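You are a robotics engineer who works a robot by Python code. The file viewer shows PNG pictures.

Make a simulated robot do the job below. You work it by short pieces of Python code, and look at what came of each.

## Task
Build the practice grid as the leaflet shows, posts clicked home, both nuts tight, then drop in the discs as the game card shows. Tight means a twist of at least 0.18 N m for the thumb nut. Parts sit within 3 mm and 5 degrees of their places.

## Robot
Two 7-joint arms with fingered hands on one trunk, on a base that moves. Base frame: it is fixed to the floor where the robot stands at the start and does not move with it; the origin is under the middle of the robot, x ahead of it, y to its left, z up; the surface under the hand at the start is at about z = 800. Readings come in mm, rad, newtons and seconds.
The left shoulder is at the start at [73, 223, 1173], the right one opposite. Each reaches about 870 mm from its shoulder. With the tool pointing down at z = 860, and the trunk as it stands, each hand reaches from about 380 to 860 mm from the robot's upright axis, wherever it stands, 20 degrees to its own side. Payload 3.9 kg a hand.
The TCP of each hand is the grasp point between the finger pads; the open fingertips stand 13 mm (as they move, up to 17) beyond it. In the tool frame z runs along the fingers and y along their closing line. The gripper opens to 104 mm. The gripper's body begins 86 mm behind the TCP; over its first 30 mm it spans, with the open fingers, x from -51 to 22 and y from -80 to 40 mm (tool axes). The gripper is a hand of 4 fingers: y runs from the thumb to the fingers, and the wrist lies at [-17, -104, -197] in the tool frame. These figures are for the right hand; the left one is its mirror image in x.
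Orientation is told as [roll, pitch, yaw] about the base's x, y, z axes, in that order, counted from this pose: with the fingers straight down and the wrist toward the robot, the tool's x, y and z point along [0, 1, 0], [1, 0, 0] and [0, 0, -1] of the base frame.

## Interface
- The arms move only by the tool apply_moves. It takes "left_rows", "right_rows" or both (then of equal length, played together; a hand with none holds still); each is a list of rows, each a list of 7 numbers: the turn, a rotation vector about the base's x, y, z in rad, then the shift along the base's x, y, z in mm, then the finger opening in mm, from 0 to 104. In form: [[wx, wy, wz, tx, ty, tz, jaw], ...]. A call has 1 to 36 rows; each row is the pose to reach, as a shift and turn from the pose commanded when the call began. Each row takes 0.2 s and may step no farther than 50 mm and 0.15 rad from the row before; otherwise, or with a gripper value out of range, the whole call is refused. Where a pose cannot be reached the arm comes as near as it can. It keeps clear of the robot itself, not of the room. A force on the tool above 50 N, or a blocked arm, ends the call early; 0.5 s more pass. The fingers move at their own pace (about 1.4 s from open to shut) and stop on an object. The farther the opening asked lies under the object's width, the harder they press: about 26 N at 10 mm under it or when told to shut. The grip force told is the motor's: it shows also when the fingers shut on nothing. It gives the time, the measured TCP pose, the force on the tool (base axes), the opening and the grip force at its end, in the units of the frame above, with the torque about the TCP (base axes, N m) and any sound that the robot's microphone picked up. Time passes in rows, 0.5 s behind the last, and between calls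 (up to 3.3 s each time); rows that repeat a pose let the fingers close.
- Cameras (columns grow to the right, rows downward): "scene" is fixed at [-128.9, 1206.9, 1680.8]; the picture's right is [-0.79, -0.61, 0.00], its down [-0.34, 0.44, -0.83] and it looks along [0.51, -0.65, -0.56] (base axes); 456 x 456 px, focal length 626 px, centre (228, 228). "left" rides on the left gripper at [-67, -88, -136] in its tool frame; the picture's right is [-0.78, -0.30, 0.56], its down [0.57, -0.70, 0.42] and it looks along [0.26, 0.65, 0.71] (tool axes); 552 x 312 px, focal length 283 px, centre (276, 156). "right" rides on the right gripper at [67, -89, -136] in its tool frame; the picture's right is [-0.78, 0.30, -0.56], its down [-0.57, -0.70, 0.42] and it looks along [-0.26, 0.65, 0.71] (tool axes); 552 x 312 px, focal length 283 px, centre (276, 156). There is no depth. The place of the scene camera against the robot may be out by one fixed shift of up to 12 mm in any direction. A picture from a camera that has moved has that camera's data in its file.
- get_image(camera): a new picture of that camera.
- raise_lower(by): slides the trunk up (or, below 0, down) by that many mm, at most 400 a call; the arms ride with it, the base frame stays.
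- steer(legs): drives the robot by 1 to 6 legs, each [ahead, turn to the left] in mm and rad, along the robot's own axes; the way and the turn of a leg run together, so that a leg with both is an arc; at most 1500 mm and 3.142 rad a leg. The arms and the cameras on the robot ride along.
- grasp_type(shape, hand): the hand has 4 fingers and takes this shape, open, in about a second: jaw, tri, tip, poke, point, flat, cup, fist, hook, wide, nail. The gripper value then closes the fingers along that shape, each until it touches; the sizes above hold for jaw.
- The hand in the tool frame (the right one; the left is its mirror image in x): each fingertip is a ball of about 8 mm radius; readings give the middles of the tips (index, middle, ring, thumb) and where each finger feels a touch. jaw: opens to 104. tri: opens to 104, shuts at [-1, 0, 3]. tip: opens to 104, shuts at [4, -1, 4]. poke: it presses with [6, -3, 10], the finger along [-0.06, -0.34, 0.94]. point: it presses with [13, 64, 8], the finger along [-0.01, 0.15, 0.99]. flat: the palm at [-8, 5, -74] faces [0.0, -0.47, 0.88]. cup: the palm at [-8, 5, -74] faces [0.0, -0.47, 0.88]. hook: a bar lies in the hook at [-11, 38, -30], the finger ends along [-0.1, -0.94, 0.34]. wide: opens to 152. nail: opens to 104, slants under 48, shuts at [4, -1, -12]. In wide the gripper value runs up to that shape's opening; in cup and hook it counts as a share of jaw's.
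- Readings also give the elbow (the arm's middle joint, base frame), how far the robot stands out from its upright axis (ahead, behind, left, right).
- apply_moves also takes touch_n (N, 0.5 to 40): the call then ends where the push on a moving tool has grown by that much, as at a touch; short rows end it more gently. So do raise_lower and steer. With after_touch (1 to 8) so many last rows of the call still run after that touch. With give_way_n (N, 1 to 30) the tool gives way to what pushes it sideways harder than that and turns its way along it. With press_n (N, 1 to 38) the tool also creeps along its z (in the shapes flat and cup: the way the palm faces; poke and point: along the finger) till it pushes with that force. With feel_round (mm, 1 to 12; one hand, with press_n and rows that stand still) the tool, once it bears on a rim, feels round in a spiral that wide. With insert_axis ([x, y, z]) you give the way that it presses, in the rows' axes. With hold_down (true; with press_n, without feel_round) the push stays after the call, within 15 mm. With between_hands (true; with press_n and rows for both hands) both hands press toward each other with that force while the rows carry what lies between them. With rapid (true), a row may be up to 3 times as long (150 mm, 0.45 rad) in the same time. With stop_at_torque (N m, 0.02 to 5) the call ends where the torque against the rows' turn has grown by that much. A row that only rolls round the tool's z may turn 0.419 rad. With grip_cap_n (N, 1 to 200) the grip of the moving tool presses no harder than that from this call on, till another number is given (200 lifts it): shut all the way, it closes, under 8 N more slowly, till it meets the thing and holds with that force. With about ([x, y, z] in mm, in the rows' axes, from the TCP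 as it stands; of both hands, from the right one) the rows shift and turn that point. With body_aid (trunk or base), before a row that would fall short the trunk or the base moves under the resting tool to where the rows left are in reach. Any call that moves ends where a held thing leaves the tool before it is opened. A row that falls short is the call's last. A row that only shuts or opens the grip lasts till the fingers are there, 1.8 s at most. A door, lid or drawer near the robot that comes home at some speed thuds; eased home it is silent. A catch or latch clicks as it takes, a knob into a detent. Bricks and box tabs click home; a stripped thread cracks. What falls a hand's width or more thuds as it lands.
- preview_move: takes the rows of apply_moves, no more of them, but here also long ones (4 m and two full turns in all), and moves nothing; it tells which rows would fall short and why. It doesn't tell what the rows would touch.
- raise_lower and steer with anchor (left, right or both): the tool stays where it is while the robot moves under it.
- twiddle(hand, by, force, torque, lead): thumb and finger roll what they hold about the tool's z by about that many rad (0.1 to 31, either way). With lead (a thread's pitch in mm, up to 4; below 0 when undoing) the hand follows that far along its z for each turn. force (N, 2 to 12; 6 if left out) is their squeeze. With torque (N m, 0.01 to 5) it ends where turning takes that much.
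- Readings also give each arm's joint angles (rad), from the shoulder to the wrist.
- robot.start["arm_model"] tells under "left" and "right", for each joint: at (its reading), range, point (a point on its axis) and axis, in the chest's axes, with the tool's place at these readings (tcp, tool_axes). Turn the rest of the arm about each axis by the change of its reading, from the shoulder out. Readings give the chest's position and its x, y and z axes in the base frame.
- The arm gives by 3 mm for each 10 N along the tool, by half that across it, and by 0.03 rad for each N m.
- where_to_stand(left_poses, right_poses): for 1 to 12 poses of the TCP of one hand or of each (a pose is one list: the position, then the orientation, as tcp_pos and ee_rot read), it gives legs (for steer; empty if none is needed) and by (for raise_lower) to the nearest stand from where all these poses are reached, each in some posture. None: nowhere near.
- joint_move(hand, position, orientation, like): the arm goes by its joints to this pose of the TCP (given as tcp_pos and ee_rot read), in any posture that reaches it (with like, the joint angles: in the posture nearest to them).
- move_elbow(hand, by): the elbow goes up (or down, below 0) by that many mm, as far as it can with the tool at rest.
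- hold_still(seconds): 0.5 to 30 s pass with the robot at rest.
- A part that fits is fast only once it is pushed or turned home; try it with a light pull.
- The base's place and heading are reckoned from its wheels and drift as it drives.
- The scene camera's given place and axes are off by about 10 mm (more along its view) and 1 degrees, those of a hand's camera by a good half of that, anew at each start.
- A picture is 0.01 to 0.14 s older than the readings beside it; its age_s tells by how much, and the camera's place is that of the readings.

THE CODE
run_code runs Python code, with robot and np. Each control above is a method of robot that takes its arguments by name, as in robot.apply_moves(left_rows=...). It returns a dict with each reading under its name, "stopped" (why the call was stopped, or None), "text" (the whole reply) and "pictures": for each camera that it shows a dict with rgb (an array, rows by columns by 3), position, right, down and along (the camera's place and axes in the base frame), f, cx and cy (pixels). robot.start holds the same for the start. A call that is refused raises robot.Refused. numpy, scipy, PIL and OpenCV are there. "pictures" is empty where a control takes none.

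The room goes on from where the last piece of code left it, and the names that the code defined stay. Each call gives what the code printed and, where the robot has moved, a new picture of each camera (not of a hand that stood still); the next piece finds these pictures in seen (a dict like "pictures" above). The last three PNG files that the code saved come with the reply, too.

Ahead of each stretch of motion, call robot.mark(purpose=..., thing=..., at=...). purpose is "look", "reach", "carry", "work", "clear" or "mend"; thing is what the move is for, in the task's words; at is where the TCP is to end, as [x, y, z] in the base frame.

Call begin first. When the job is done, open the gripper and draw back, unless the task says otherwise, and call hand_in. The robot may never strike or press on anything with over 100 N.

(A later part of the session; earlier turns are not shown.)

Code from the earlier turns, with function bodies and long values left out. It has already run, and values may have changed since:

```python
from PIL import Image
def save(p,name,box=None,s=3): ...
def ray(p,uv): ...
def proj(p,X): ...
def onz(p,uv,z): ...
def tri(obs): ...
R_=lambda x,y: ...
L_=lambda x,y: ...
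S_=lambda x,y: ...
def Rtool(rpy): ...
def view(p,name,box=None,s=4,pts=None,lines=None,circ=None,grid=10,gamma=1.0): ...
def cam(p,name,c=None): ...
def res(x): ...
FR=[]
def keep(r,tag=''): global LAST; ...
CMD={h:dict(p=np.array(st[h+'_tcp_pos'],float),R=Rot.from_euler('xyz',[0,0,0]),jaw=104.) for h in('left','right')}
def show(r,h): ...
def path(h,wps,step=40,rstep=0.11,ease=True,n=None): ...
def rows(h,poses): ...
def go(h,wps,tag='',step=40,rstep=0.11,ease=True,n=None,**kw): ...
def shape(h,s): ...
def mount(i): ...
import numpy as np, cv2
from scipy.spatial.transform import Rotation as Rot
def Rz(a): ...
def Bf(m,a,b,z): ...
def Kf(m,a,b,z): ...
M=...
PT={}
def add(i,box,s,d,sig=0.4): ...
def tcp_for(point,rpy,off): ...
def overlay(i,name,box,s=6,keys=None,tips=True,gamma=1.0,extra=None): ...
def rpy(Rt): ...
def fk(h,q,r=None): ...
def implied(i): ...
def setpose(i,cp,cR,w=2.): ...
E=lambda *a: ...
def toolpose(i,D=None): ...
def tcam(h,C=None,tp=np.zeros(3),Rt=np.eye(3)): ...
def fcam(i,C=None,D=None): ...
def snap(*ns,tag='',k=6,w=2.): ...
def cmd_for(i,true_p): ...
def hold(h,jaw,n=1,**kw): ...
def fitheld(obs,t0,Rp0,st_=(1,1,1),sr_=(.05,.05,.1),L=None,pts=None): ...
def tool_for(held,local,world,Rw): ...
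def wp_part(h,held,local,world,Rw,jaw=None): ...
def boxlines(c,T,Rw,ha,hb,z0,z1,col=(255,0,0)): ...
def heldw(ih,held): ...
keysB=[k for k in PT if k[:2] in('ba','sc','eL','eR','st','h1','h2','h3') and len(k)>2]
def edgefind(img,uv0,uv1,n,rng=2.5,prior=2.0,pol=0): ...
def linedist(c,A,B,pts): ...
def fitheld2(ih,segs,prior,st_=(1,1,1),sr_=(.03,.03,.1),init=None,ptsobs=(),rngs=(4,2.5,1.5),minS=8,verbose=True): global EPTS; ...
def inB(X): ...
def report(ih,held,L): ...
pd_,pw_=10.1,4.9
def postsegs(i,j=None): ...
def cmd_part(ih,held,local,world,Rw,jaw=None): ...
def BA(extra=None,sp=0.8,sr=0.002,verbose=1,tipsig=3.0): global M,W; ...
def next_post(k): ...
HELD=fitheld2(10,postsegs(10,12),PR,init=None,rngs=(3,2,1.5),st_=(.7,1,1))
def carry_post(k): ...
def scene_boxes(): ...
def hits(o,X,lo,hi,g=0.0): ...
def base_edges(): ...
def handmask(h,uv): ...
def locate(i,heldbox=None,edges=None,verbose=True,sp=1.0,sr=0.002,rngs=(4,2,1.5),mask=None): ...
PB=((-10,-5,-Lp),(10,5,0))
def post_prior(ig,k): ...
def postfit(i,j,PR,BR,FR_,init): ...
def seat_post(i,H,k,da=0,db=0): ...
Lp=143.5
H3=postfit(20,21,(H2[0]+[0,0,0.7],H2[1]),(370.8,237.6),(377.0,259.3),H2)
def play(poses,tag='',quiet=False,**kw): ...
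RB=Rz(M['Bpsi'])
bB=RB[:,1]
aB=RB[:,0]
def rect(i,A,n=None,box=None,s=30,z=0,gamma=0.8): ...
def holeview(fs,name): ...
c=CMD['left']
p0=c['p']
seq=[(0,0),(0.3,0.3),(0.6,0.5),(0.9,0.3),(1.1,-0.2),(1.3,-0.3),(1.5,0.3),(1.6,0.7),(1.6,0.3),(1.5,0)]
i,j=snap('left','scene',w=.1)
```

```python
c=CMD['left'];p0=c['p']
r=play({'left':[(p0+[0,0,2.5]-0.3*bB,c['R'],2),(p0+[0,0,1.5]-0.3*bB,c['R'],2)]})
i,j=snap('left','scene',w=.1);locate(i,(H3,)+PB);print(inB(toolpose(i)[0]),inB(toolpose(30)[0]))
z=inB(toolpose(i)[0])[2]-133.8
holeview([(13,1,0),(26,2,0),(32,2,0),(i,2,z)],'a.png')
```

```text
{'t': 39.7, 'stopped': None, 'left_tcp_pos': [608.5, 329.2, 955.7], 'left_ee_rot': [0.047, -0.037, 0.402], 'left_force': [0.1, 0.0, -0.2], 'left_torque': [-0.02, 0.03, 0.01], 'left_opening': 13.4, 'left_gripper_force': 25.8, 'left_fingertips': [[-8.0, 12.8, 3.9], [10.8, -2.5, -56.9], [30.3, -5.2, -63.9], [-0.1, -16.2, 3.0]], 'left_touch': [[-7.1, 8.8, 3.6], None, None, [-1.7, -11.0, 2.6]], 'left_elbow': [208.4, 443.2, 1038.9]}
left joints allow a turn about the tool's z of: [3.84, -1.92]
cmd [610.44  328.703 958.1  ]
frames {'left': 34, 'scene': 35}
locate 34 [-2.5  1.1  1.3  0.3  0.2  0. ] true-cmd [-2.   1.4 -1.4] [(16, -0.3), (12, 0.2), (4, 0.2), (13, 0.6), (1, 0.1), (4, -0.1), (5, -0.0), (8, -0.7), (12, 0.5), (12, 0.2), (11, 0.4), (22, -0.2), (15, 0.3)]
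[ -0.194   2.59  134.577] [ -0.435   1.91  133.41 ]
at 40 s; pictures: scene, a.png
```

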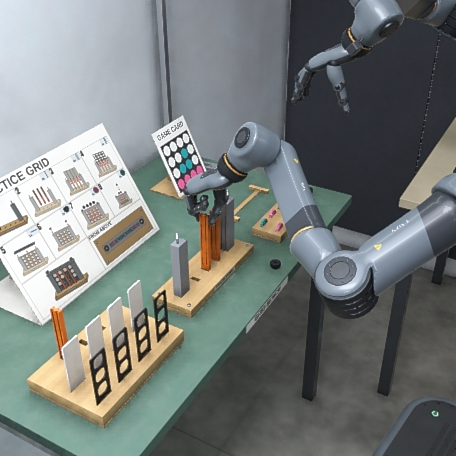

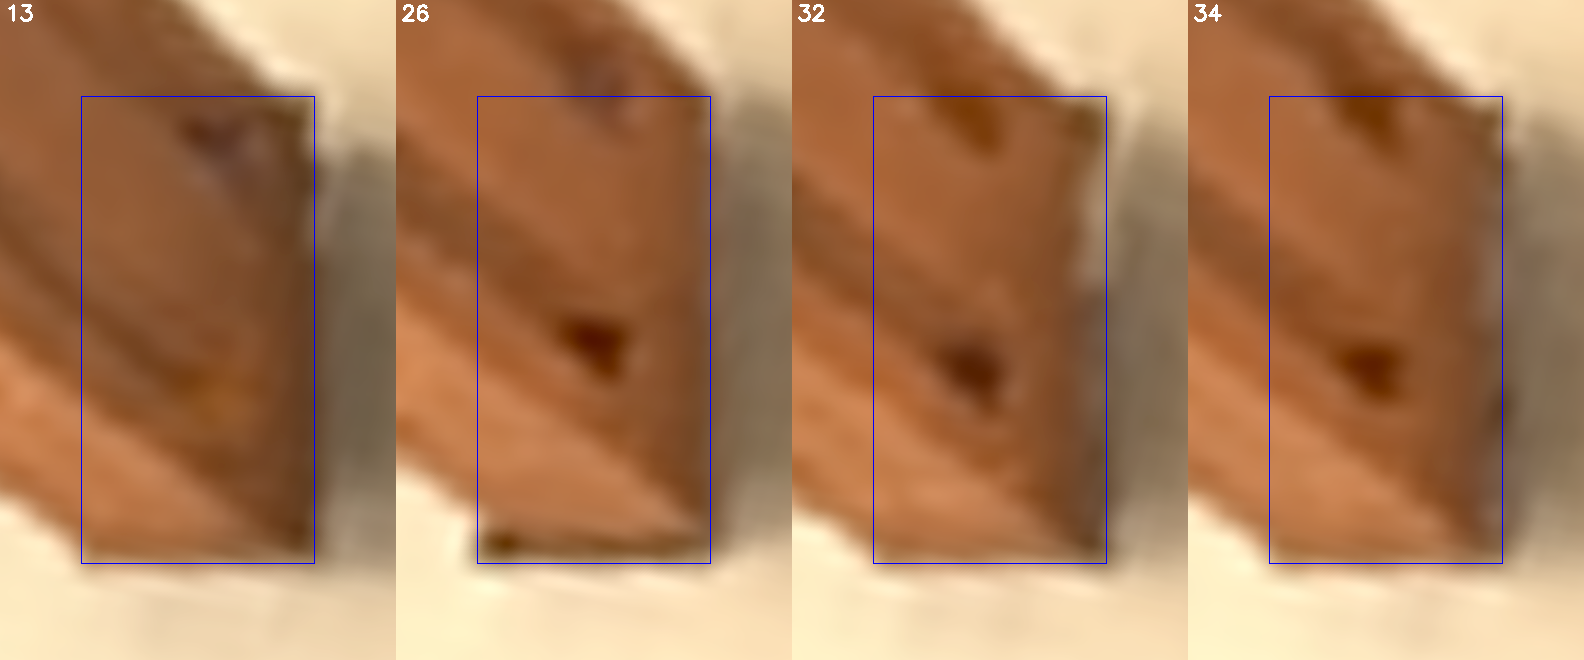

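```python
CMD['left']['p']=np.array([610.86,329.33,958.1])
c=CMD['left'];p0=np.array([610.7,329.6,956.3])
r=play({'left':[(p0+[0,0,z],c['R'],2) for z in (5.5,5.5,3.5,2,1,0,-1,-2.5,-4.5,-6.5,-8.5)]},touch_n=3)
i,j=snap('left','scene',w=.5);locate(i,(H3,)+PB);print(inB(toolpose(i)[0]))
holeview([(13,1,0),(26,2,0),(32,2,0),(i,2,0)],'a.png')
```

```text
{'t': 42.1, 'stopped': "stopped in row 9 (left hand): the force on the tool changed by as much as was asked; the commanded pose now lies on the row's line, as far along as the tool got", 'left_tcp_pos': [608.7, 328.6, 955.7], 'left_ee_rot': [0.047, -0.037, 0.402], 'left_force': [0.0, 0.6, 0.8], 'left_torque': [0.0, -0.03, 0.03], 'left_opening': 13.4, 'left_gripper_force': 26.0, 'left_fingertips': [[-8.0, 12.8, 3.9], [10.8, -2.5, -56.9], [30.3, -5.2, -63.9], [-0.1, -16.2, 3.0]], 'left_touch': [[-7.0, 8.9, 3.3], None, None, [-2.5, -10.4, 2.8]], 'left_elbow': [205.9, 445.1, 1034.4]}
left joints allow a turn about the tool's z of: [3.84, -1.92] | stopped in row 9 (left hand): the force on the tool changed by as much as was asked; the commanded pose now lies on the row's line, as far along as the tool got
cmd [610.7 329.6 956. ]
frames {'left': 36, 'scene': 37}
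locate 36 [-1.5  0.6  1.5  0.3  0.6  0.2] true-cmd [-2.3  0.3  0. ] [(15, -0.3), (12, 0.2), (4, -0.1), (13, 0.6), (1, 0.1), (4, -0.0), (5, 0.1), (8, -0.7), (13, 0.4), (12, 0.1), (10, 0.4), (23, -0.2), (15, 0.3)]
[ -0.253   2.445 133.899]
at 42 s; pictures: scene, a.png
```

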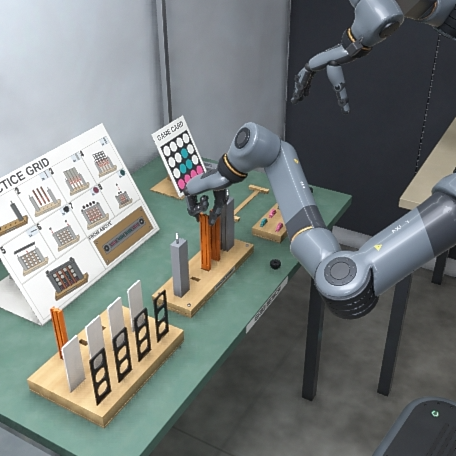

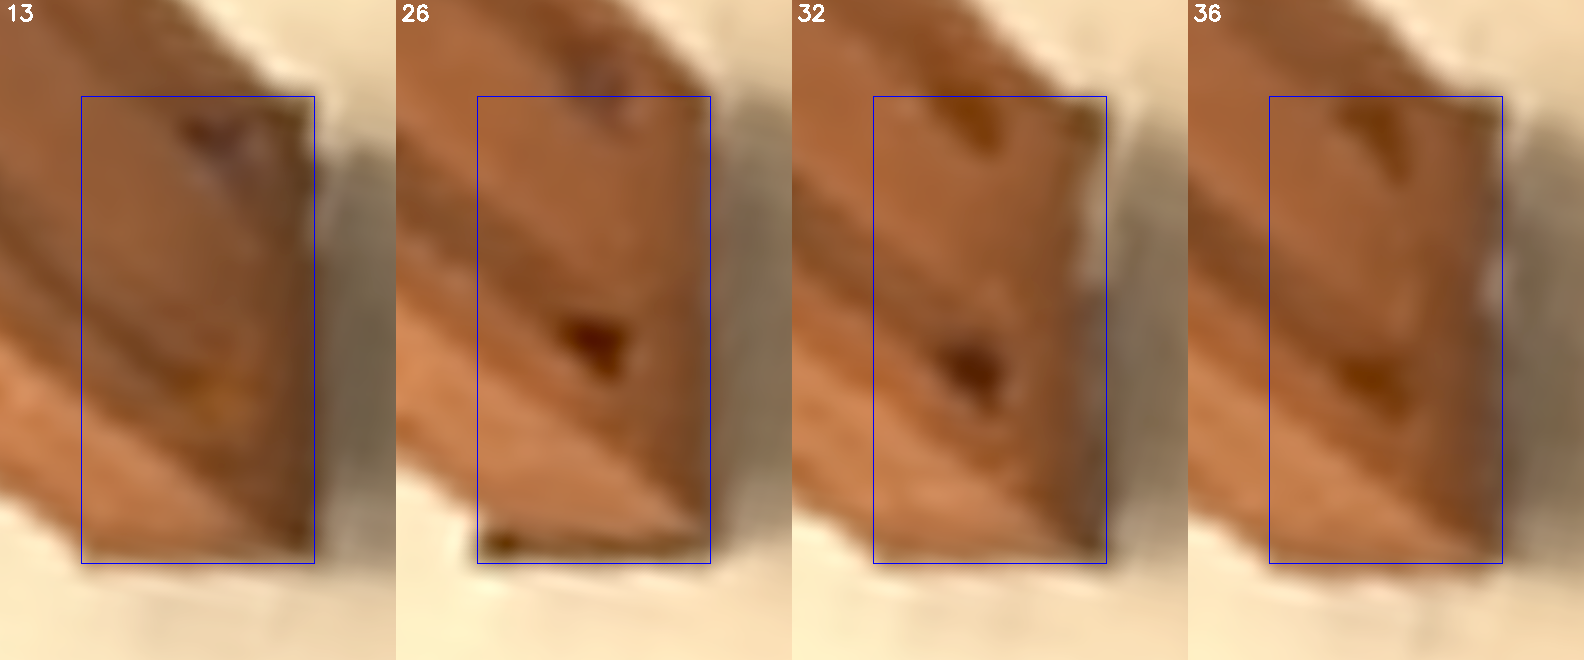

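```python
c=CMD['left'];p0=c['p']+1.1*aB+0.15*bB
r=play({'left':[(p0+[0,0,z],c['R'],2) for z in (5.5,5.5,3.5,2,1,0,-1,-2.5,-4.5,-6.5,-8.5)]},touch_n=3)
i,j=snap('left','scene',w=.5);locate(i,(H3,)+PB);print(inB(toolpose(i)[0]))
holeview([(13,1,0),(26,2,0),(36,2,0),(i,2,0)],'a.png')
```

```text
{'t': 44.5, 'stopped': "stopped in row 9 (left hand): the force on the tool changed by as much as was asked; the commanded pose now lies on the row's line, as far along as the tool got", 'left_tcp_pos': [609.3, 329.4, 955.6], 'left_ee_rot': [0.047, -0.036, 0.402], 'left_force': [-1.1, -0.4, 0.4], 'left_torque': [0.01, -0.02, 0.02], 'left_opening': 13.4, 'left_gripper_force': 26.3, 'left_fingertips': [[-8.0, 12.8, 3.9], [10.8, -2.5, -56.9], [30.3, -5.2, -63.9], [-0.1, -16.2, 3.0]], 'left_touch': [[-6.6, 8.2, 3.5], None, None, [-2.0, -11.9, 3.1]], 'left_elbow': [207.6, 441.3, 1037.0]}
left joints allow a turn about the tool's z of: [3.84, -1.92] | stopped in row 9 (left hand): the force on the tool changed by as much as was asked; the commanded pose now lies on the row's line, as far along as the tool got
cmd [611.77  329.897 955.9  ]
frames {'left': 38, 'scene': 39}
locate 38 [-0.7  0.1  1.4  0.7  0.5  0.3] true-cmd [-2.1  0.2  0.1] [(15, -0.3), (10, 0.2), (5, 0.0), (17, 0.5), (1, 0.1), (4, -0.1), (5, 0.1), (8, -0.7), (13, 0.4), (12, 0.1), (12, 0.4), (22, -0.2), (15, 0.3)]
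[  1.021   2.495 133.902]
at 44 s; pictures: scene, a.png
```

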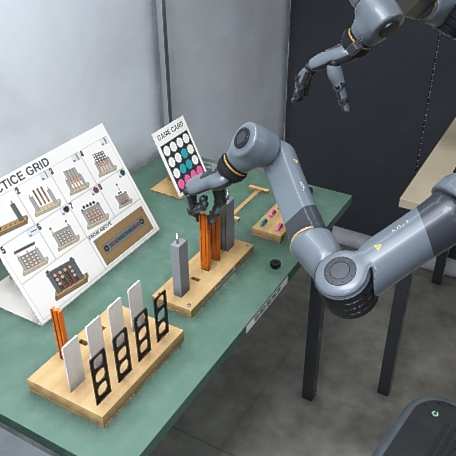

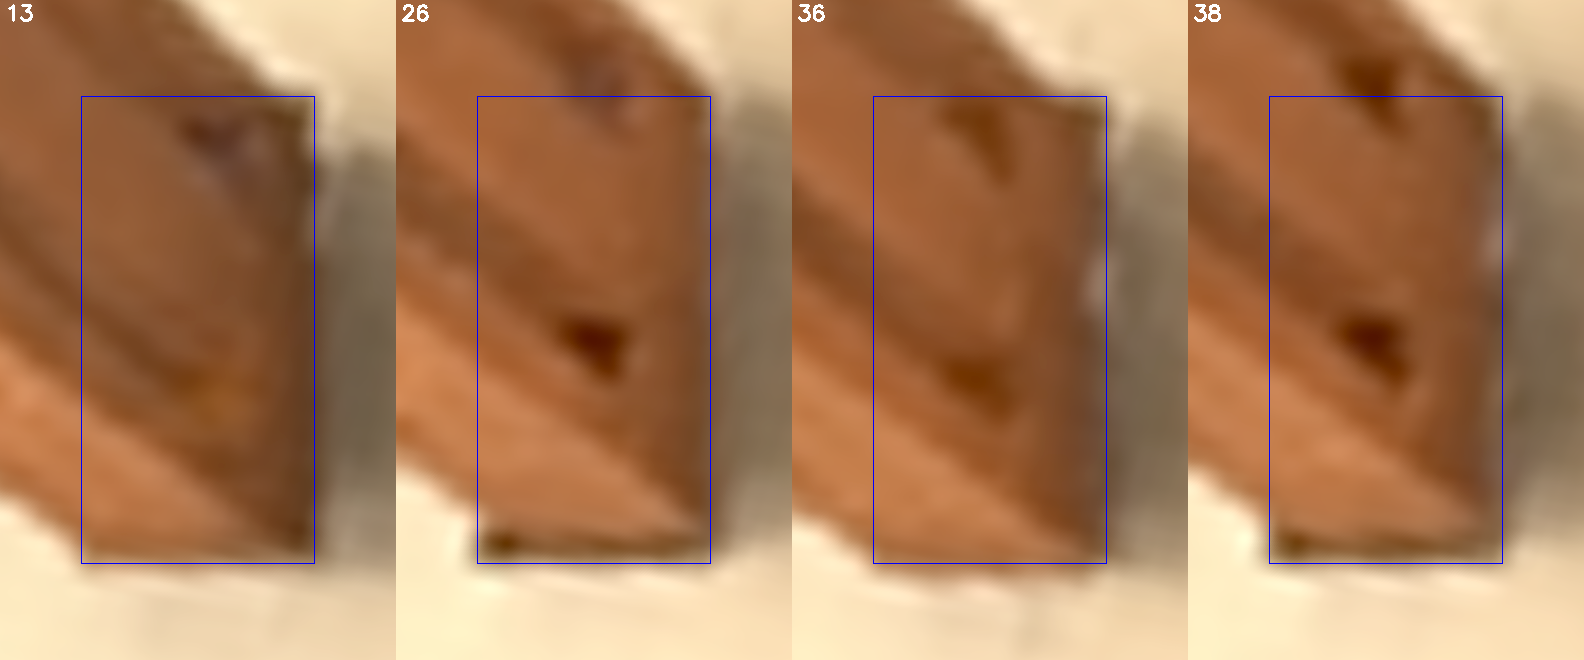

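```python
c=CMD['left'];p0=c['p']-0.5*aB+0.05*bB
r=play({'left':[(p0+[0,0,z],c['R'],2) for z in (5.5,5.5,3.5,2,1,0,-1,-2.5,-4.5,-6.5,-8.5)]},touch_n=3)
i,j=snap('left','scene',w=.5);locate(i,(H3,)+PB);print(inB(toolpose(i)[0]))
holeview([(13,1,0),(36,2,0),(38,2,0),(i,2,0)],'a.png')
```

```text
{'t': 46.8, 'stopped': "stopped in row 9 (left hand): the force on the tool changed by as much as was asked; the commanded pose now lies on the row's line, as far along as the tool got", 'left_tcp_pos': [609.7, 329.4, 955.3], 'left_ee_rot': [0.047, -0.036, 0.402], 'left_force': [0.6, -0.1, 0.7], 'left_torque': [-0.01, 0.05, 0.04], 'left_opening': 13.2, 'left_gripper_force': 25.6, 'left_fingertips': [[-8.0, 12.8, 3.9], [10.8, -2.5, -56.9], [30.3, -5.2, -63.9], [1.1, -15.6, 1.6]], 'left_touch': [[-6.7, 8.5, 3.6], None, None, [0.0, -10.5, 1.0]], 'left_elbow': [209.8, 440.4, 1036.2]}
left joints allow a turn about the tool's z of: [3.84, -1.92] | stopped in row 9 (left hand): the force on the tool changed by as much as was asked; the commanded pose now lies on the row's line, as far along as the tool got
cmd [611.268 329.879 955.6  ]
frames {'left': 40, 'scene': 41}
locate 40 [-0.7  0.1  1.5  0.8  0.5  0.3] true-cmd [-1.3  0.2  0.1] [(15, -0.3), (10, 0.2), (5, -0.1), (17, 0.6), (1, 0.1), (4, -0.0), (5, 0.1), (8, -0.8), (13, 0.4), (12, 0.2), (11, 0.4), (22, -0.2), (15, 0.3)]
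[  1.274   2.387 133.575]
at 47 s; pictures: scene, a.png
```

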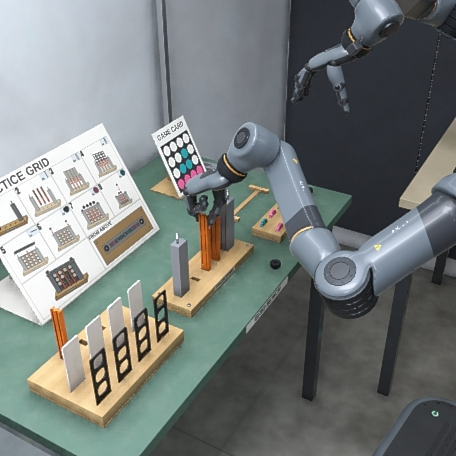

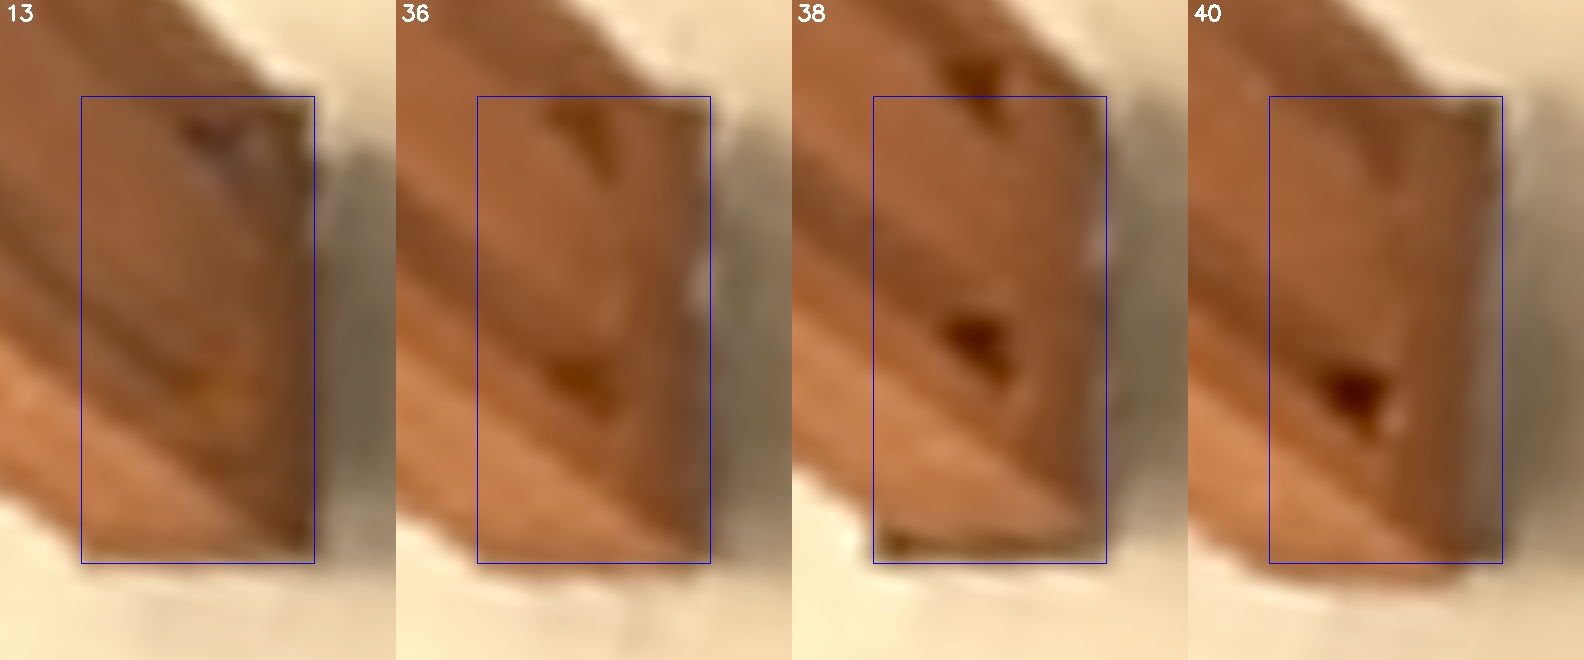

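```python
def track(i0,i,box,rng=6):
    g=lambda k:cv2.resize(FR[k]['p']['rgb'].astype(np.float32),None,fx=5,fy=5,interpolation=cv2.INTER_CUBIC)
    A=g(i0)[box[1]*5:box[3]*5,box[0]*5:box[2]*5];Bm=g(i)[(box[1]-rng)*5:(box[3]+rng)*5,(box[0]-rng)*5:(box[2]+rng)*5]
    r=cv2.matchTemplate(Bm,A,cv2.TM_CCOEFF_NORMED);y,x=np.unravel_index(r.argmax(),r.shape)
    return (round(x/5-rng,1),round(y/5-rng,1))
for q in (18,20,22,24,26,28,30,32,34,36,38,40):
    print(q,'thumb',track(24,q,(284,218,299,248),3),'thumbbase',track(24,q,(250,215,278,255),3),'index',track(24,q,(272,150,298,185),3),'top',track(24,q,(261,183,282,208),3),'foot',track(24,q,(345,238,369,256),6),FR[q]['r']['left_fingertips'][3],FR[q]['r']['left_opening'],FR[q]['r']['left_gripper_force'])
```

```text
18 thumb (np.float64(-2.0), np.float64(0.2)) thumbbase (np.float64(-1.4), np.float64(0.2)) index (np.float64(0.0), np.float64(-0.2)) top (np.float64(-0.4), np.float64(-0.8)) foot (np.float64(-1.6), np.float64(1.6)) [-0.6, -16.6, 3.1] 12.9 26.1
20 thumb (np.float64(0.2), np.float64(-0.4)) thumbbase (np.float64(0.2), np.float64(0.0)) index (np.float64(0.0), np.float64(-0.2)) top (np.float64(-0.2), np.float64(-0.2)) foot (np.float64(2.0), np.float64(0.2)) [-0.6, -16.2, 2.4] 12.7 26.0
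22 thumb (np.float64(0.0), np.float64(0.0)) thumbbase (np.float64(0.0), np.float64(0.0)) index (np.float64(0.0), np.float64(0.0)) top (np.float64(-0.2), np.float64(0.0)) foot (np.float64(-1.0), np.float64(-0.6)) [-0.6, -16.2, 2.4] 12.7 25.7
24 thumb (np.float64(0.0), np.float64(0.0)) thumbbase (np.float64(0.0), np.float64(0.0)) index (np.float64(0.0), np.float64(0.0)) top (np.float64(0.0), np.float64(0.0)) foot (np.float64(0.0), np.float64(0.0)) [-0.6, -16.2, 2.4] 12.7 26.2
26 thumb (np.float64(-0.2), np.float64(0.2)) thumbbase (np.float64(-0.2), np.float64(0.0)) index (np.float64(0.0), np.float64(0.0)) top (np.float64(-0.6), np.float64(-0.2)) foot (np.float64(-0.6), np.float64(-1.0)) [-0.6, -16.2, 2.4] 12.7 26.1
28 thumb (np.float64(-0.2), np.float64(0.2)) thumbbase (np.float64(-0.2), np.float64(0.0)) index (np.float64(0.0), np.float64(0.0)) top (np.float64(-0.4), np.float64(0.0)) foot (np.float64(0.2), np.float64(-1.0)) [-0.6, -16.2, 2.4] 12.7 26.2
30 thumb (np.float64(-0.8), np.float64(0.2)) thumbbase (np.float64(-0.6), np.float64(0.2)) index (np.float64(0.0), np.float64(0.0)) top (np.float64(-1.2), np.float64(-0.6)) foot (np.float64(-1.4), np.float64(-0.8)) [1.1, -16.5, 2.9] 12.9 25.9
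32 thumb (np.float64(0.0), np.float64(-0.4)) thumbbase (np.float64(0.0), np.float64(0.0)) index (np.float64(0.0), np.float64(-0.2)) top (np.float64(-0.4), np.float64(-0.4)) foot (np.float64(-0.2), np.float64(-0.8)) [-0.1, -16.2, 3.0] 13.4 26.0
34 thumb (np.float64(0.2), np.float64(-0.4)) thumbbase (np.float64(0.2), np.float64(0.0)) index (np.float64(0.0), np.float64(-0.2)) top (np.float64(-0.2), np.float64(-0.4)) foot (np.float64(-0.2), np.float64(-0.8)) [-0.1, -16.2, 3.0] 13.4 25.8
36 thumb (np.float64(0.2), np.float64(-0.6)) thumbbase (np.float64(0.2), np.float64(0.0)) index (np.float64(0.0), np.float64(-0.2)) top (np.float64(-0.4), np.float64(-0.6)) foot (np.float64(0.2), np.float64(-0.2)) [-0.1, -16.2, 3.0] 13.4 26.0
38 thumb (np.float64(0.2), np.float64(-0.4)) thumbbase (np.float64(0.2), np.float64(0.0)) index (np.float64(0.0), np.float64(-0.2)) top (np.float64(-0.4), np.float64(-0.6)) foot (np.float64(0.0), np.float64(-0.8)) [-0.1, -16.2, 3.0] 13.4 26.3
40 thumb (np.float64(-2.2), np.float64(0.6)) thumbbase (np.float64(-1.6), np.float64(0.8)) index (np.float64(0.0), np.float64(-0.2)) top (np.float64(-1.2), np.float64(-1.0)) foot (np.float64(-0.4), np.float64(2.2)) [1.1, -15.6, 1.6] 13.2 25.6
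at 47 s; pictures: none, as the robot has not moved
```

```python
c40=fcam(40)
HA=postfit(40,41,(H3[0],H3[1]),proj(c40,Bf(M,8.7,-4.7,0)),proj(c40,Bf(M,-11.3,-3.5,0)),H3);report(40,HA,Lp)
def lean(ta,tb,yaw=0): return RB@Rot.from_rotvec([tb,-ta,0]).as_matrix()@Rz(yaw)
RL=lean(0.055,0.05,-0.015)
c=CMD['left']
w=[(c['p']+[0,0,4],c['R'],2),cmd_part(40,HA,(0,0,-Lp),Bf(M,2,1.6,6),RL,2),cmd_part(40,HA,(0,0,-Lp),Bf(M,2,1.6,3),RL,2)]
robot.mark(purpose='mend',thing='second post',at=w[-1][0].tolist())
r=play({'left':w})
i,j=snap('left','scene');locate(i,(HA,)+PB);report(i,HA,Lp)
overlay(i,'a.png',(345,225,395,275),20,keysB,extra=boxlines(fcam(i),*heldw(i,HA),pd_,pw_,0,-Lp,(0,0,255)))
holeview([(40,2,0),(i,2,0)],'b.png')
```

```text
held [ 0.131 -0.293  1.156] [0.496 0.909 3.815] edge res [(40, 12, -0.05), (40, 10, 0.38), (40, 8, -1.07), (40, 3, 0.25), (40, 2, 0.21), (41, 10, -0.02), (41, 10, 0.04)]
top in B [  0.281  -2.173 145.48 ] foot in B [-2.424 -1.056  2.01 ] tilt deg (about a,b,z) [0.496 1.058 5.328]
{'t': 47.9, 'stopped': None, 'left_tcp_pos': [605.8, 327.4, 955.6], 'left_ee_rot': [0.076, -0.117, 0.29], 'left_force': [0.5, 0.7, 0.9], 'left_torque': [-0.04, -0.01, -0.02], 'left_opening': 13.1, 'left_gripper_force': 26.0, 'left_fingertips': [[-8.0, 12.8, 3.9], [10.8, -2.5, -56.9], [30.3, -5.2, -63.9], [-0.1, -15.9, 3.3]], 'left_touch': [[-6.4, 8.4, 4.1], None, None, [-1.7, -11.0, 3.1]], 'left_elbow': [191.7, 451.1, 1033.5]}
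left joints allow a turn about the tool's z of: [3.84, -0.873]
cmd [606.902 326.201 956.551]
frames {'left': 42, 'scene': 43}
locate 42 [-0.2 -2.1 -0.4  0.   1.2  0.2] true-cmd [-1.5  1.7 -0.1] [(18, -0.4), (21, 0.3), (2, -0.0), (17, 0.5), (1, -0.0), (6, -0.2), (1, -0.1), (1, 0.0), (5, 0.0), (5, 0.0), (15, -0.0), (6, 0.0), (8, -0.8), (23, 0.3), (10, 0.1), (15, 0.3), (16, -0.2), (15, 0.4)]
top in B [ -5.862  -4.028 145.876] foot in B [2.401 3.306 2.802] tilt deg (about a,b,z) [ 2.96  -3.277 -1.013]
at 48 s; pictures: scene, left, a.png, b.png
```

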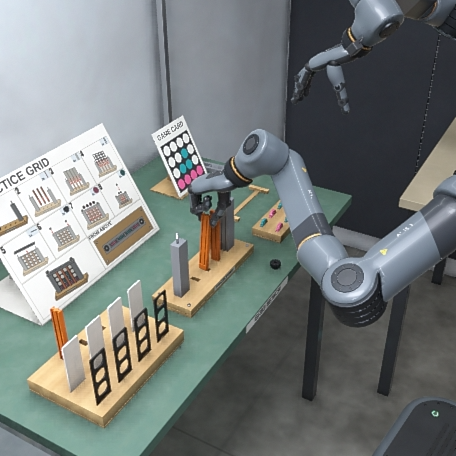

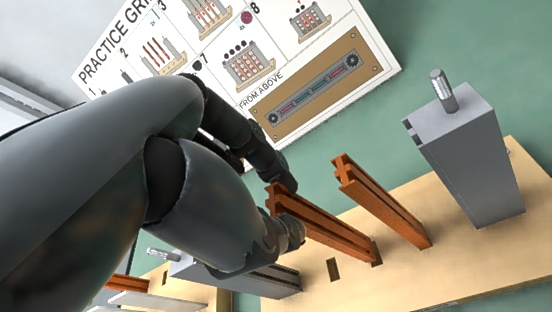

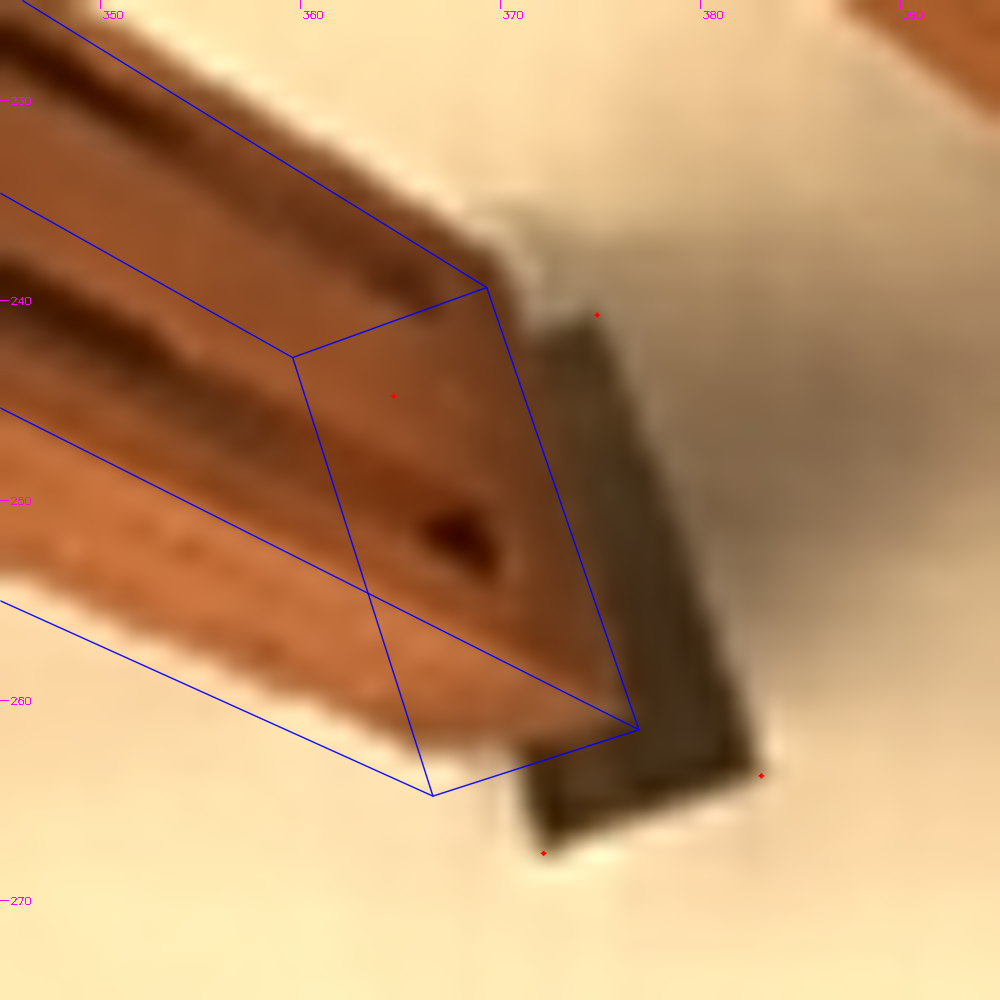

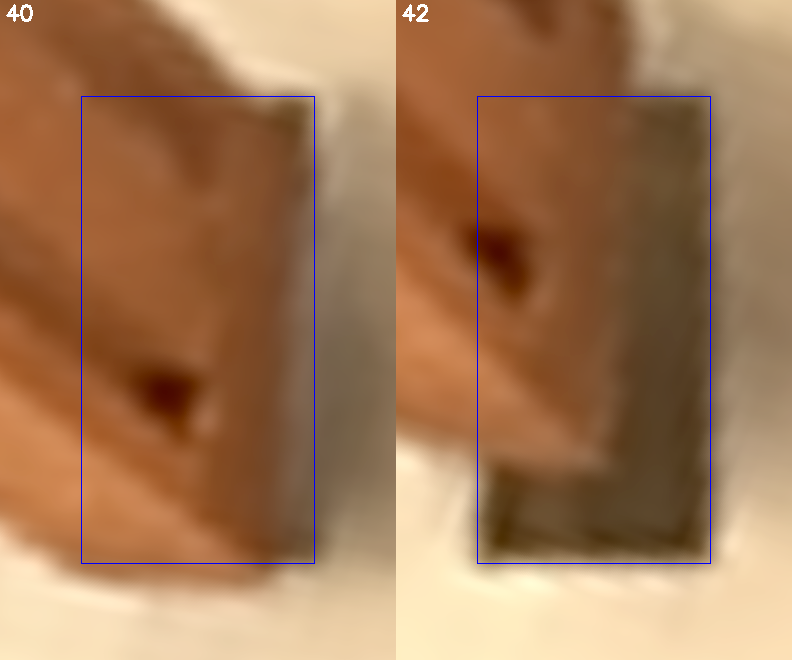

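```python
def postfit2(i,prior,BR,FR_,BLt=None,st_=(.7,.7,.7)):
    obs=[((i,i),(pd_,-pw_,-Lp),np.array(BR),.25),((i,i),(-pd_,-pw_,-Lp),np.array(FR_),.25)]
    if BLt is not None: obs.append(((i,i),(pd_,pw_,0),np.array(BLt),.5))
    return fitheld(obs,prior[0],prior[1],st_=st_,sr_=(.04,.04,.15))
HB=postfit2(26,H3,(368.9,236.6),(374.8,258.6));report(26,HB,Lp)
HB=(HB[0]+HB[1]@[0,0,-1.2],HB[1]);HB=postfit2(26,HB,(368.9,236.6),(374.8,258.6),st_=(.7,.7,.1));report(26,HB,Lp)
HC=postfit2(42,HB,(370.2,237.6),(376.3,260.6),st_=(.5,.5,.1));report(42,HC,Lp);report(42,HB,Lp)
```

```text
held fit [ 0.076  0.022 -0.09 ] [ 0.676 -0.443 -0.757] res [-0.2 -0.7  0.2  0.6]
top in B [ -0.329  -2.65  144.417] foot in B [ 0.409 -0.942  0.929] tilt deg (about a,b,z) [ 0.68  -0.299  0.756]
held fit [ 0.046  0.003 -0.001] [ 0.147 -0.111 -0.044] res [-0.1 -0.5  0.1  0.5]
top in B [ -0.278  -2.632 143.216] foot in B [ 0.734 -0.552 -0.266] tilt deg (about a,b,z) [ 0.828 -0.409  0.712]
held fit [-0.066 -0.003  0.004] [-0.363  0.603 -0.089] res [ 0.4  1.3 -0.3 -1.2]
top in B [ -5.722  -3.592 143.452] foot in B [4.724 3.551 0.511] tilt deg (about a,b,z) [ 3.063 -4.03  -5.733]
top in B [ -5.656  -3.596 143.454] foot in B [6.377 4.298 0.677] tilt deg (about a,b,z) [ 3.392 -4.653 -5.648]
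at 48 s; pictures: none, as the robot has not moved
```

```python
RL=lean(0.06,0.05,0)
w=[cmd_part(42,HC,(0,0,-Lp),Bf(M,4,3,3.5),lean(0.065,0.05,-0.05),2)]+[cmd_part(42,HC,(0,0,-Lp),Bf(M,*x),RL,2) for x in ((2.5,2.2,3.5),(1.8,1.8,2),(1.8,1.8,0.3))]
r=play({'left':w})
i=snap('left');locate(i,(HC,)+PB);report(i,HC,Lp);i0=i
c=CMD['left'];p0=c['p']
r=play({'left':[(p0-f*(4.2*aB+3.8*bB),c['R'],2) for f in (0,0,.15,.3,.45,.6,.75,.9,1,1)]},press_n=1.5)
i,j=snap('left','scene',w=.1);locate(i,(HC,)+PB);report(i,HC,Lp)
holeview([(13,1,0),(42,2,0),(i0,2,0),(i,2,0)],'b.png')
```

```text
{'t': 48.8, 'stopped': None, 'left_tcp_pos': [603.3, 324.6, 955.3], 'left_ee_rot': [0.07, -0.108, 0.388], 'left_force': [-0.3, -0.4, -0.3], 'left_torque': [-0.02, 0.0, 0.01], 'left_opening': 13.1, 'left_gripper_force': 26.0, 'left_fingertips': [[-8.0, 12.8, 3.9], [10.8, -2.5, -56.9], [30.3, -5.2, -63.9], [-0.1, -15.9, 3.3]], 'left_touch': [[-6.7, 8.9, 3.9], None, None, [-2.1, -10.3, 3.4]], 'left_elbow': [199.7, 446.6, 1029.8]}
left joints allow a turn about the tool's z of: [4.014, -0.698]
cmd [605.53  324.363 956.416]
frames {'left': 44}
locate 44 [-0.8 -0.9 -0.5 -0.1  0.   0.4] true-cmd [-2.1  0.6  0. ] [(15, -0.4), (18, 0.3), (4, -0.1), (16, 0.5), (1, 0.0), (5, -0.0), (5, -0.0), (9, -0.8), (23, 0.3), (11, 0.1), (14, 0.5), (15, -0.2), (15, 0.3)]
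top in B [ -7.542  -6.396 143.488] foot in B [0.948 0.599 0.41 ] tilt deg (about a,b,z) [ 2.798 -3.391 -0.085]
{'t': 51.0, 'stopped': None, 'left_tcp_pos': [600.9, 320.9, 953.6], 'left_ee_rot': [0.07, -0.108, 0.388], 'left_force': [-0.1, 0.4, -0.6], 'left_torque': [0.0, -0.05, 0.01], 'left_opening': 13.1, 'left_gripper_force': 26.2, 'left_fingertips': [[-8.0, 12.8, 3.9], [10.8, -2.5, -56.9], [30.3, -5.2, -63.9], [-0.1, -15.9, 3.3]], 'left_touch': [[-7.8, 9.0, 3.5], None, None, [-2.4, -11.1, 3.6]], 'left_elbow': [198.4, 446.1, 1028.7]}
left joints allow a turn about the tool's z of: [4.014, -0.698]
cmd [602.4 321.1 953.9]
frames {'left': 45, 'scene': 46}
locate 45 [-0.6  0.3  0.6 -0.1 -0.3 -0.2] true-cmd [-2.4  0.   0. ] [(15, -0.3), (23, 0.1), (4, 0.1), (15, 0.5), (1, 0.1), (4, -0.1), (5, -0.1), (9, -0.7), (22, 0.5), (10, 0.2), (15, 0.5), (16, -0.2), (15, 0.3)]
top in B [-11.485  -9.752 140.987] foot in B [-2.679 -2.773 -2.073] tilt deg (about a,b,z) [ 2.793 -3.517 -0.108]
at 51 s; pictures: scene, left, b.png
```

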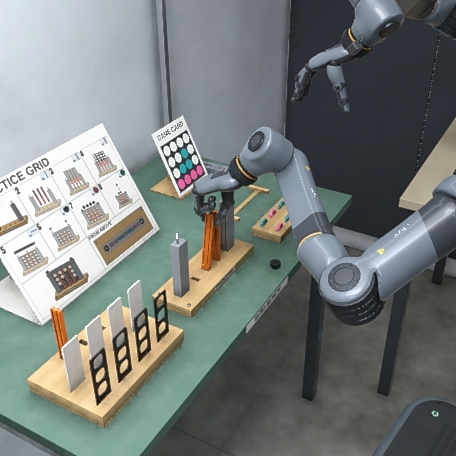

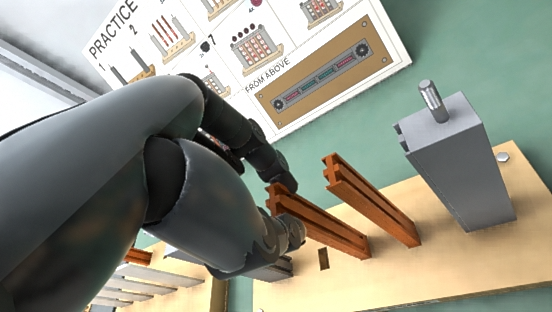

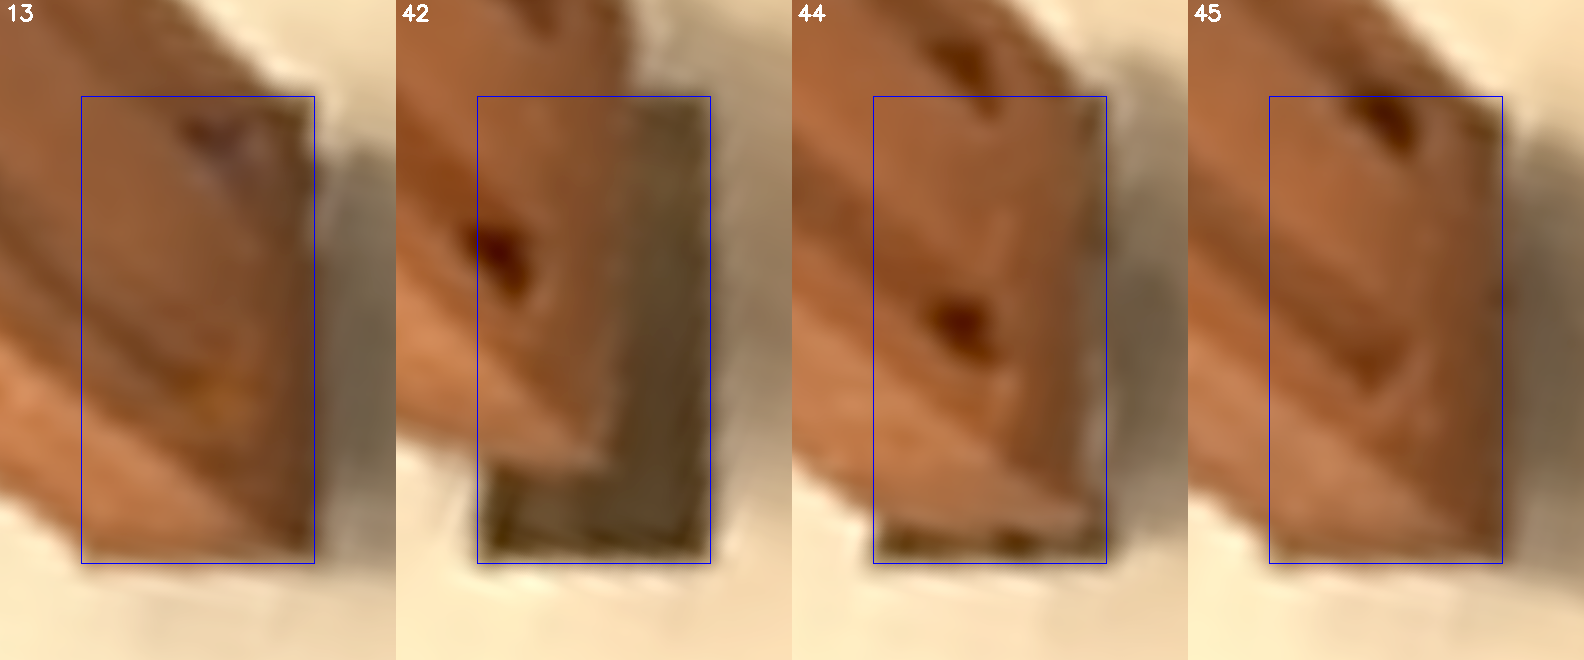

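```python
def cmd_tool(i,pB,R,jaw):
    t0,_=toolpose(i);return (FR[i]['cmd'][0]+(Bf(M,*pB)-t0),R,jaw)
robot.mark(purpose='work',thing='second post',at=Bf(M,0.3,3.8,119).tolist())
r=go('left',[cmd_tool(45,(0.3,3.6,128),E(0.035,-0.038,0.402),2)],n=5,ease=False,touch_n=6)
def press_home(zend=933.):
    c=CMD['left']
    z=np.arange(c['p'][2]-2,zend,-2.)
    r=play({'left':[(np.r_[c['p'][:2],zz],c['R'],2) for zz in z]},touch_n=18)
    if 'heard' not in r['text']: return False
    c=CMD['left'];z0=r['left_tcp_pos'][2]
    r=play({'left':[(np.r_[c['p'][:2],zz],c['R'],2) for zz in np.linspace(c['p'][2],z0+4.5,5)[1:]]})
    return True
if not r['stopped']: print(press_home())
i,j=snap('left','scene',w=.1);locate(i,(HC,)+PB);report(i,HC,Lp)
```

```text
{'t': 52.5, 'stopped': None, 'left_tcp_pos': [609.1, 329.4, 948.0], 'left_ee_rot': [0.032, -0.043, 0.403], 'left_force': [0.2, 0.2, -1.2], 'left_torque': [0.02, 0.03, -0.01], 'left_opening': 13.1, 'left_gripper_force': 26.4, 'left_fingertips': [[-8.0, 12.8, 3.9], [10.8, -2.5, -56.9], [30.3, -5.2, -63.9], [-0.1, -15.9, 3.3]], 'left_touch': [[-7.3, 9.3, 3.6], None, None, [-1.8, -11.3, 3.1]], 'left_elbow': [205.2, 440.6, 1029.1]}
left joints allow a turn about the tool's z of: [3.84, -1.92]
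cmd [611.182 331.128 950.104]
{'t': 54.4, 'stopped': None, 'left_tcp_pos': [609.7, 329.4, 940.4], 'left_ee_rot': [0.032, -0.048, 0.403], 'left_force': [-1.1, 0.7, 9.9], 'left_torque': [-0.04, -0.01, 0.05], 'left_opening': 13.2, 'left_gripper_force': 25.4, 'left_fingertips': [[-8.0, 12.8, 3.9], [10.8, -2.5, -56.9], [30.3, -5.2, -63.9], [2.0, -14.6, 2.0]], 'left_touch': [[-7.6, 9.1, 3.6], None, None, [-0.1, -9.9, 1.8]], 'left_elbow': [205.1, 439.7, 1027.5]}
left joints allow a turn about the tool's z of: [3.84, -0.873] | heard: snap
cmd [611.182 331.128 934.104]
{'t': 55.5, 'stopped': None, 'left_tcp_pos': [608.3, 329.6, 942.8], 'left_ee_rot': [0.037, -0.037, 0.402], 'left_force': [1.3, 0.2, -1.3], 'left_torque': [0.0, -0.06, -0.05], 'left_opening': 12.4, 'left_gripper_force': 25.5, 'left_fingertips': [[-8.0, 12.8, 3.9], [10.8, -2.5, -56.9], [30.3, -5.2, -63.9], [-0.1, -15.2, 2.0]], 'left_touch': [[-7.1, 10.4, 4.4], None, None, [-1.4, -9.3, 2.0]], 'left_elbow': [198.8, 441.7, 1027.7]}
left joints allow a turn about the tool's z of: [3.84, -1.92]
cmd [611.182 331.128 944.9  ]
True
frames {'left': 47, 'scene': 48}
locate 47 [-1.4  1.1  1.4  0.3  0.2 -0.5] true-cmd [-2.7 -0.6 -2.4] [(15, -0.3), (11, 0.1), (5, 0.2), (14, 0.6), (1, 0.0), (4, -0.1), (5, -0.0), (9, -0.8), (14, 0.5), (13, 0.2), (11, 0.4), (13, -0.2), (16, 0.2)]
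top in B [ -1.249  -1.081 129.88 ] foot in B [ -1.17   -1.368 -13.62 ] tilt deg (about a,b,z) [-0.115 -0.031  0.584]
at 56 s; pictures: scene, left
```

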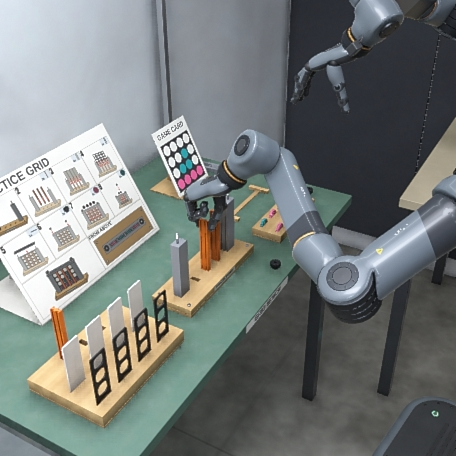

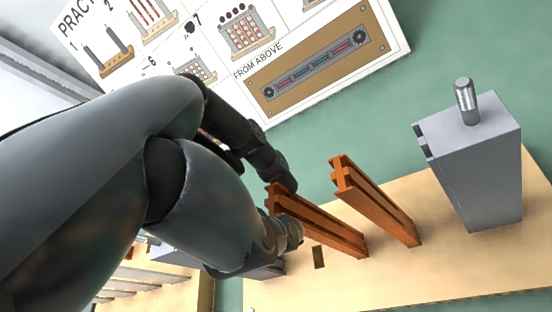

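```python
c=CMD['left']
r=play({'left':[(c['p']+[0,0,2.5],c['R'],2)]})
assert r['left_force'][2]<-2.5
PLACED=[1,2]
# bookkeeping: the command sits about 1 mm farther in x than assumed since the pressing calls
CMD['left']['p']=CMD['left']['p']-[0.9,0,0]
ig=next_post(3)
overlay(ig,'a.png',(230,140,450,312),6,[k for k in PT if k[:2] in('p1','p2','p3','ra')])
```

```text
{'t': 56.0, 'stopped': None, 'left_tcp_pos': [608.6, 329.9, 943.3], 'left_ee_rot': [0.039, -0.034, 0.398], 'left_force': [-0.9, 0.1, -5.7], 'left_torque': [0.02, 0.01, -0.04], 'left_opening': 12.3, 'left_gripper_force': 26.1, 'left_fingertips': [[-8.0, 12.8, 3.9], [10.8, -2.5, -56.9], [30.3, -5.2, -63.9], [-0.1, -15.2, 2.0]], 'left_touch': [[-6.6, 9.1, 3.7], None, None, [-0.9, -10.0, 1.9]], 'left_elbow': [198.8, 441.7, 1027.7]}
left joints allow a turn about the tool's z of: [3.84, -1.92]
cmd [611.182 331.128 947.4  ]
{'t': 61.6, 'stopped': None, 'left_tcp_pos': [633.6, 716.3, 939.8], 'left_ee_rot': [0.002, -0.04, 0.368], 'left_force': [-0.5, 0.0, 0.0], 'left_mean force': [0.05, -0.11, 0.1], 'left_torque': [0.03, -0.04, 0.02], 'left_opening': 12.0, 'left_gripper_force': 14.5, 'left_fingertips': [[-7.8, 11.4, 4.7], [10.8, -3.0, -50.8], [30.0, -7.6, -60.3], [2.8, -17.4, 2.7]], 'left_touch': [[-6.1, 7.9, 3.7], None, None, [-0.3, -12.3, 4.3]], 'left_elbow': [283.3, 431.9, 1148.5]}
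left joints allow a turn about the tool's z of: [0.0, -0.873]
cmd [633.05  718.707 939.498]
frames {'left': 49}
at 62 s; pictures: scene, left, a.png
```

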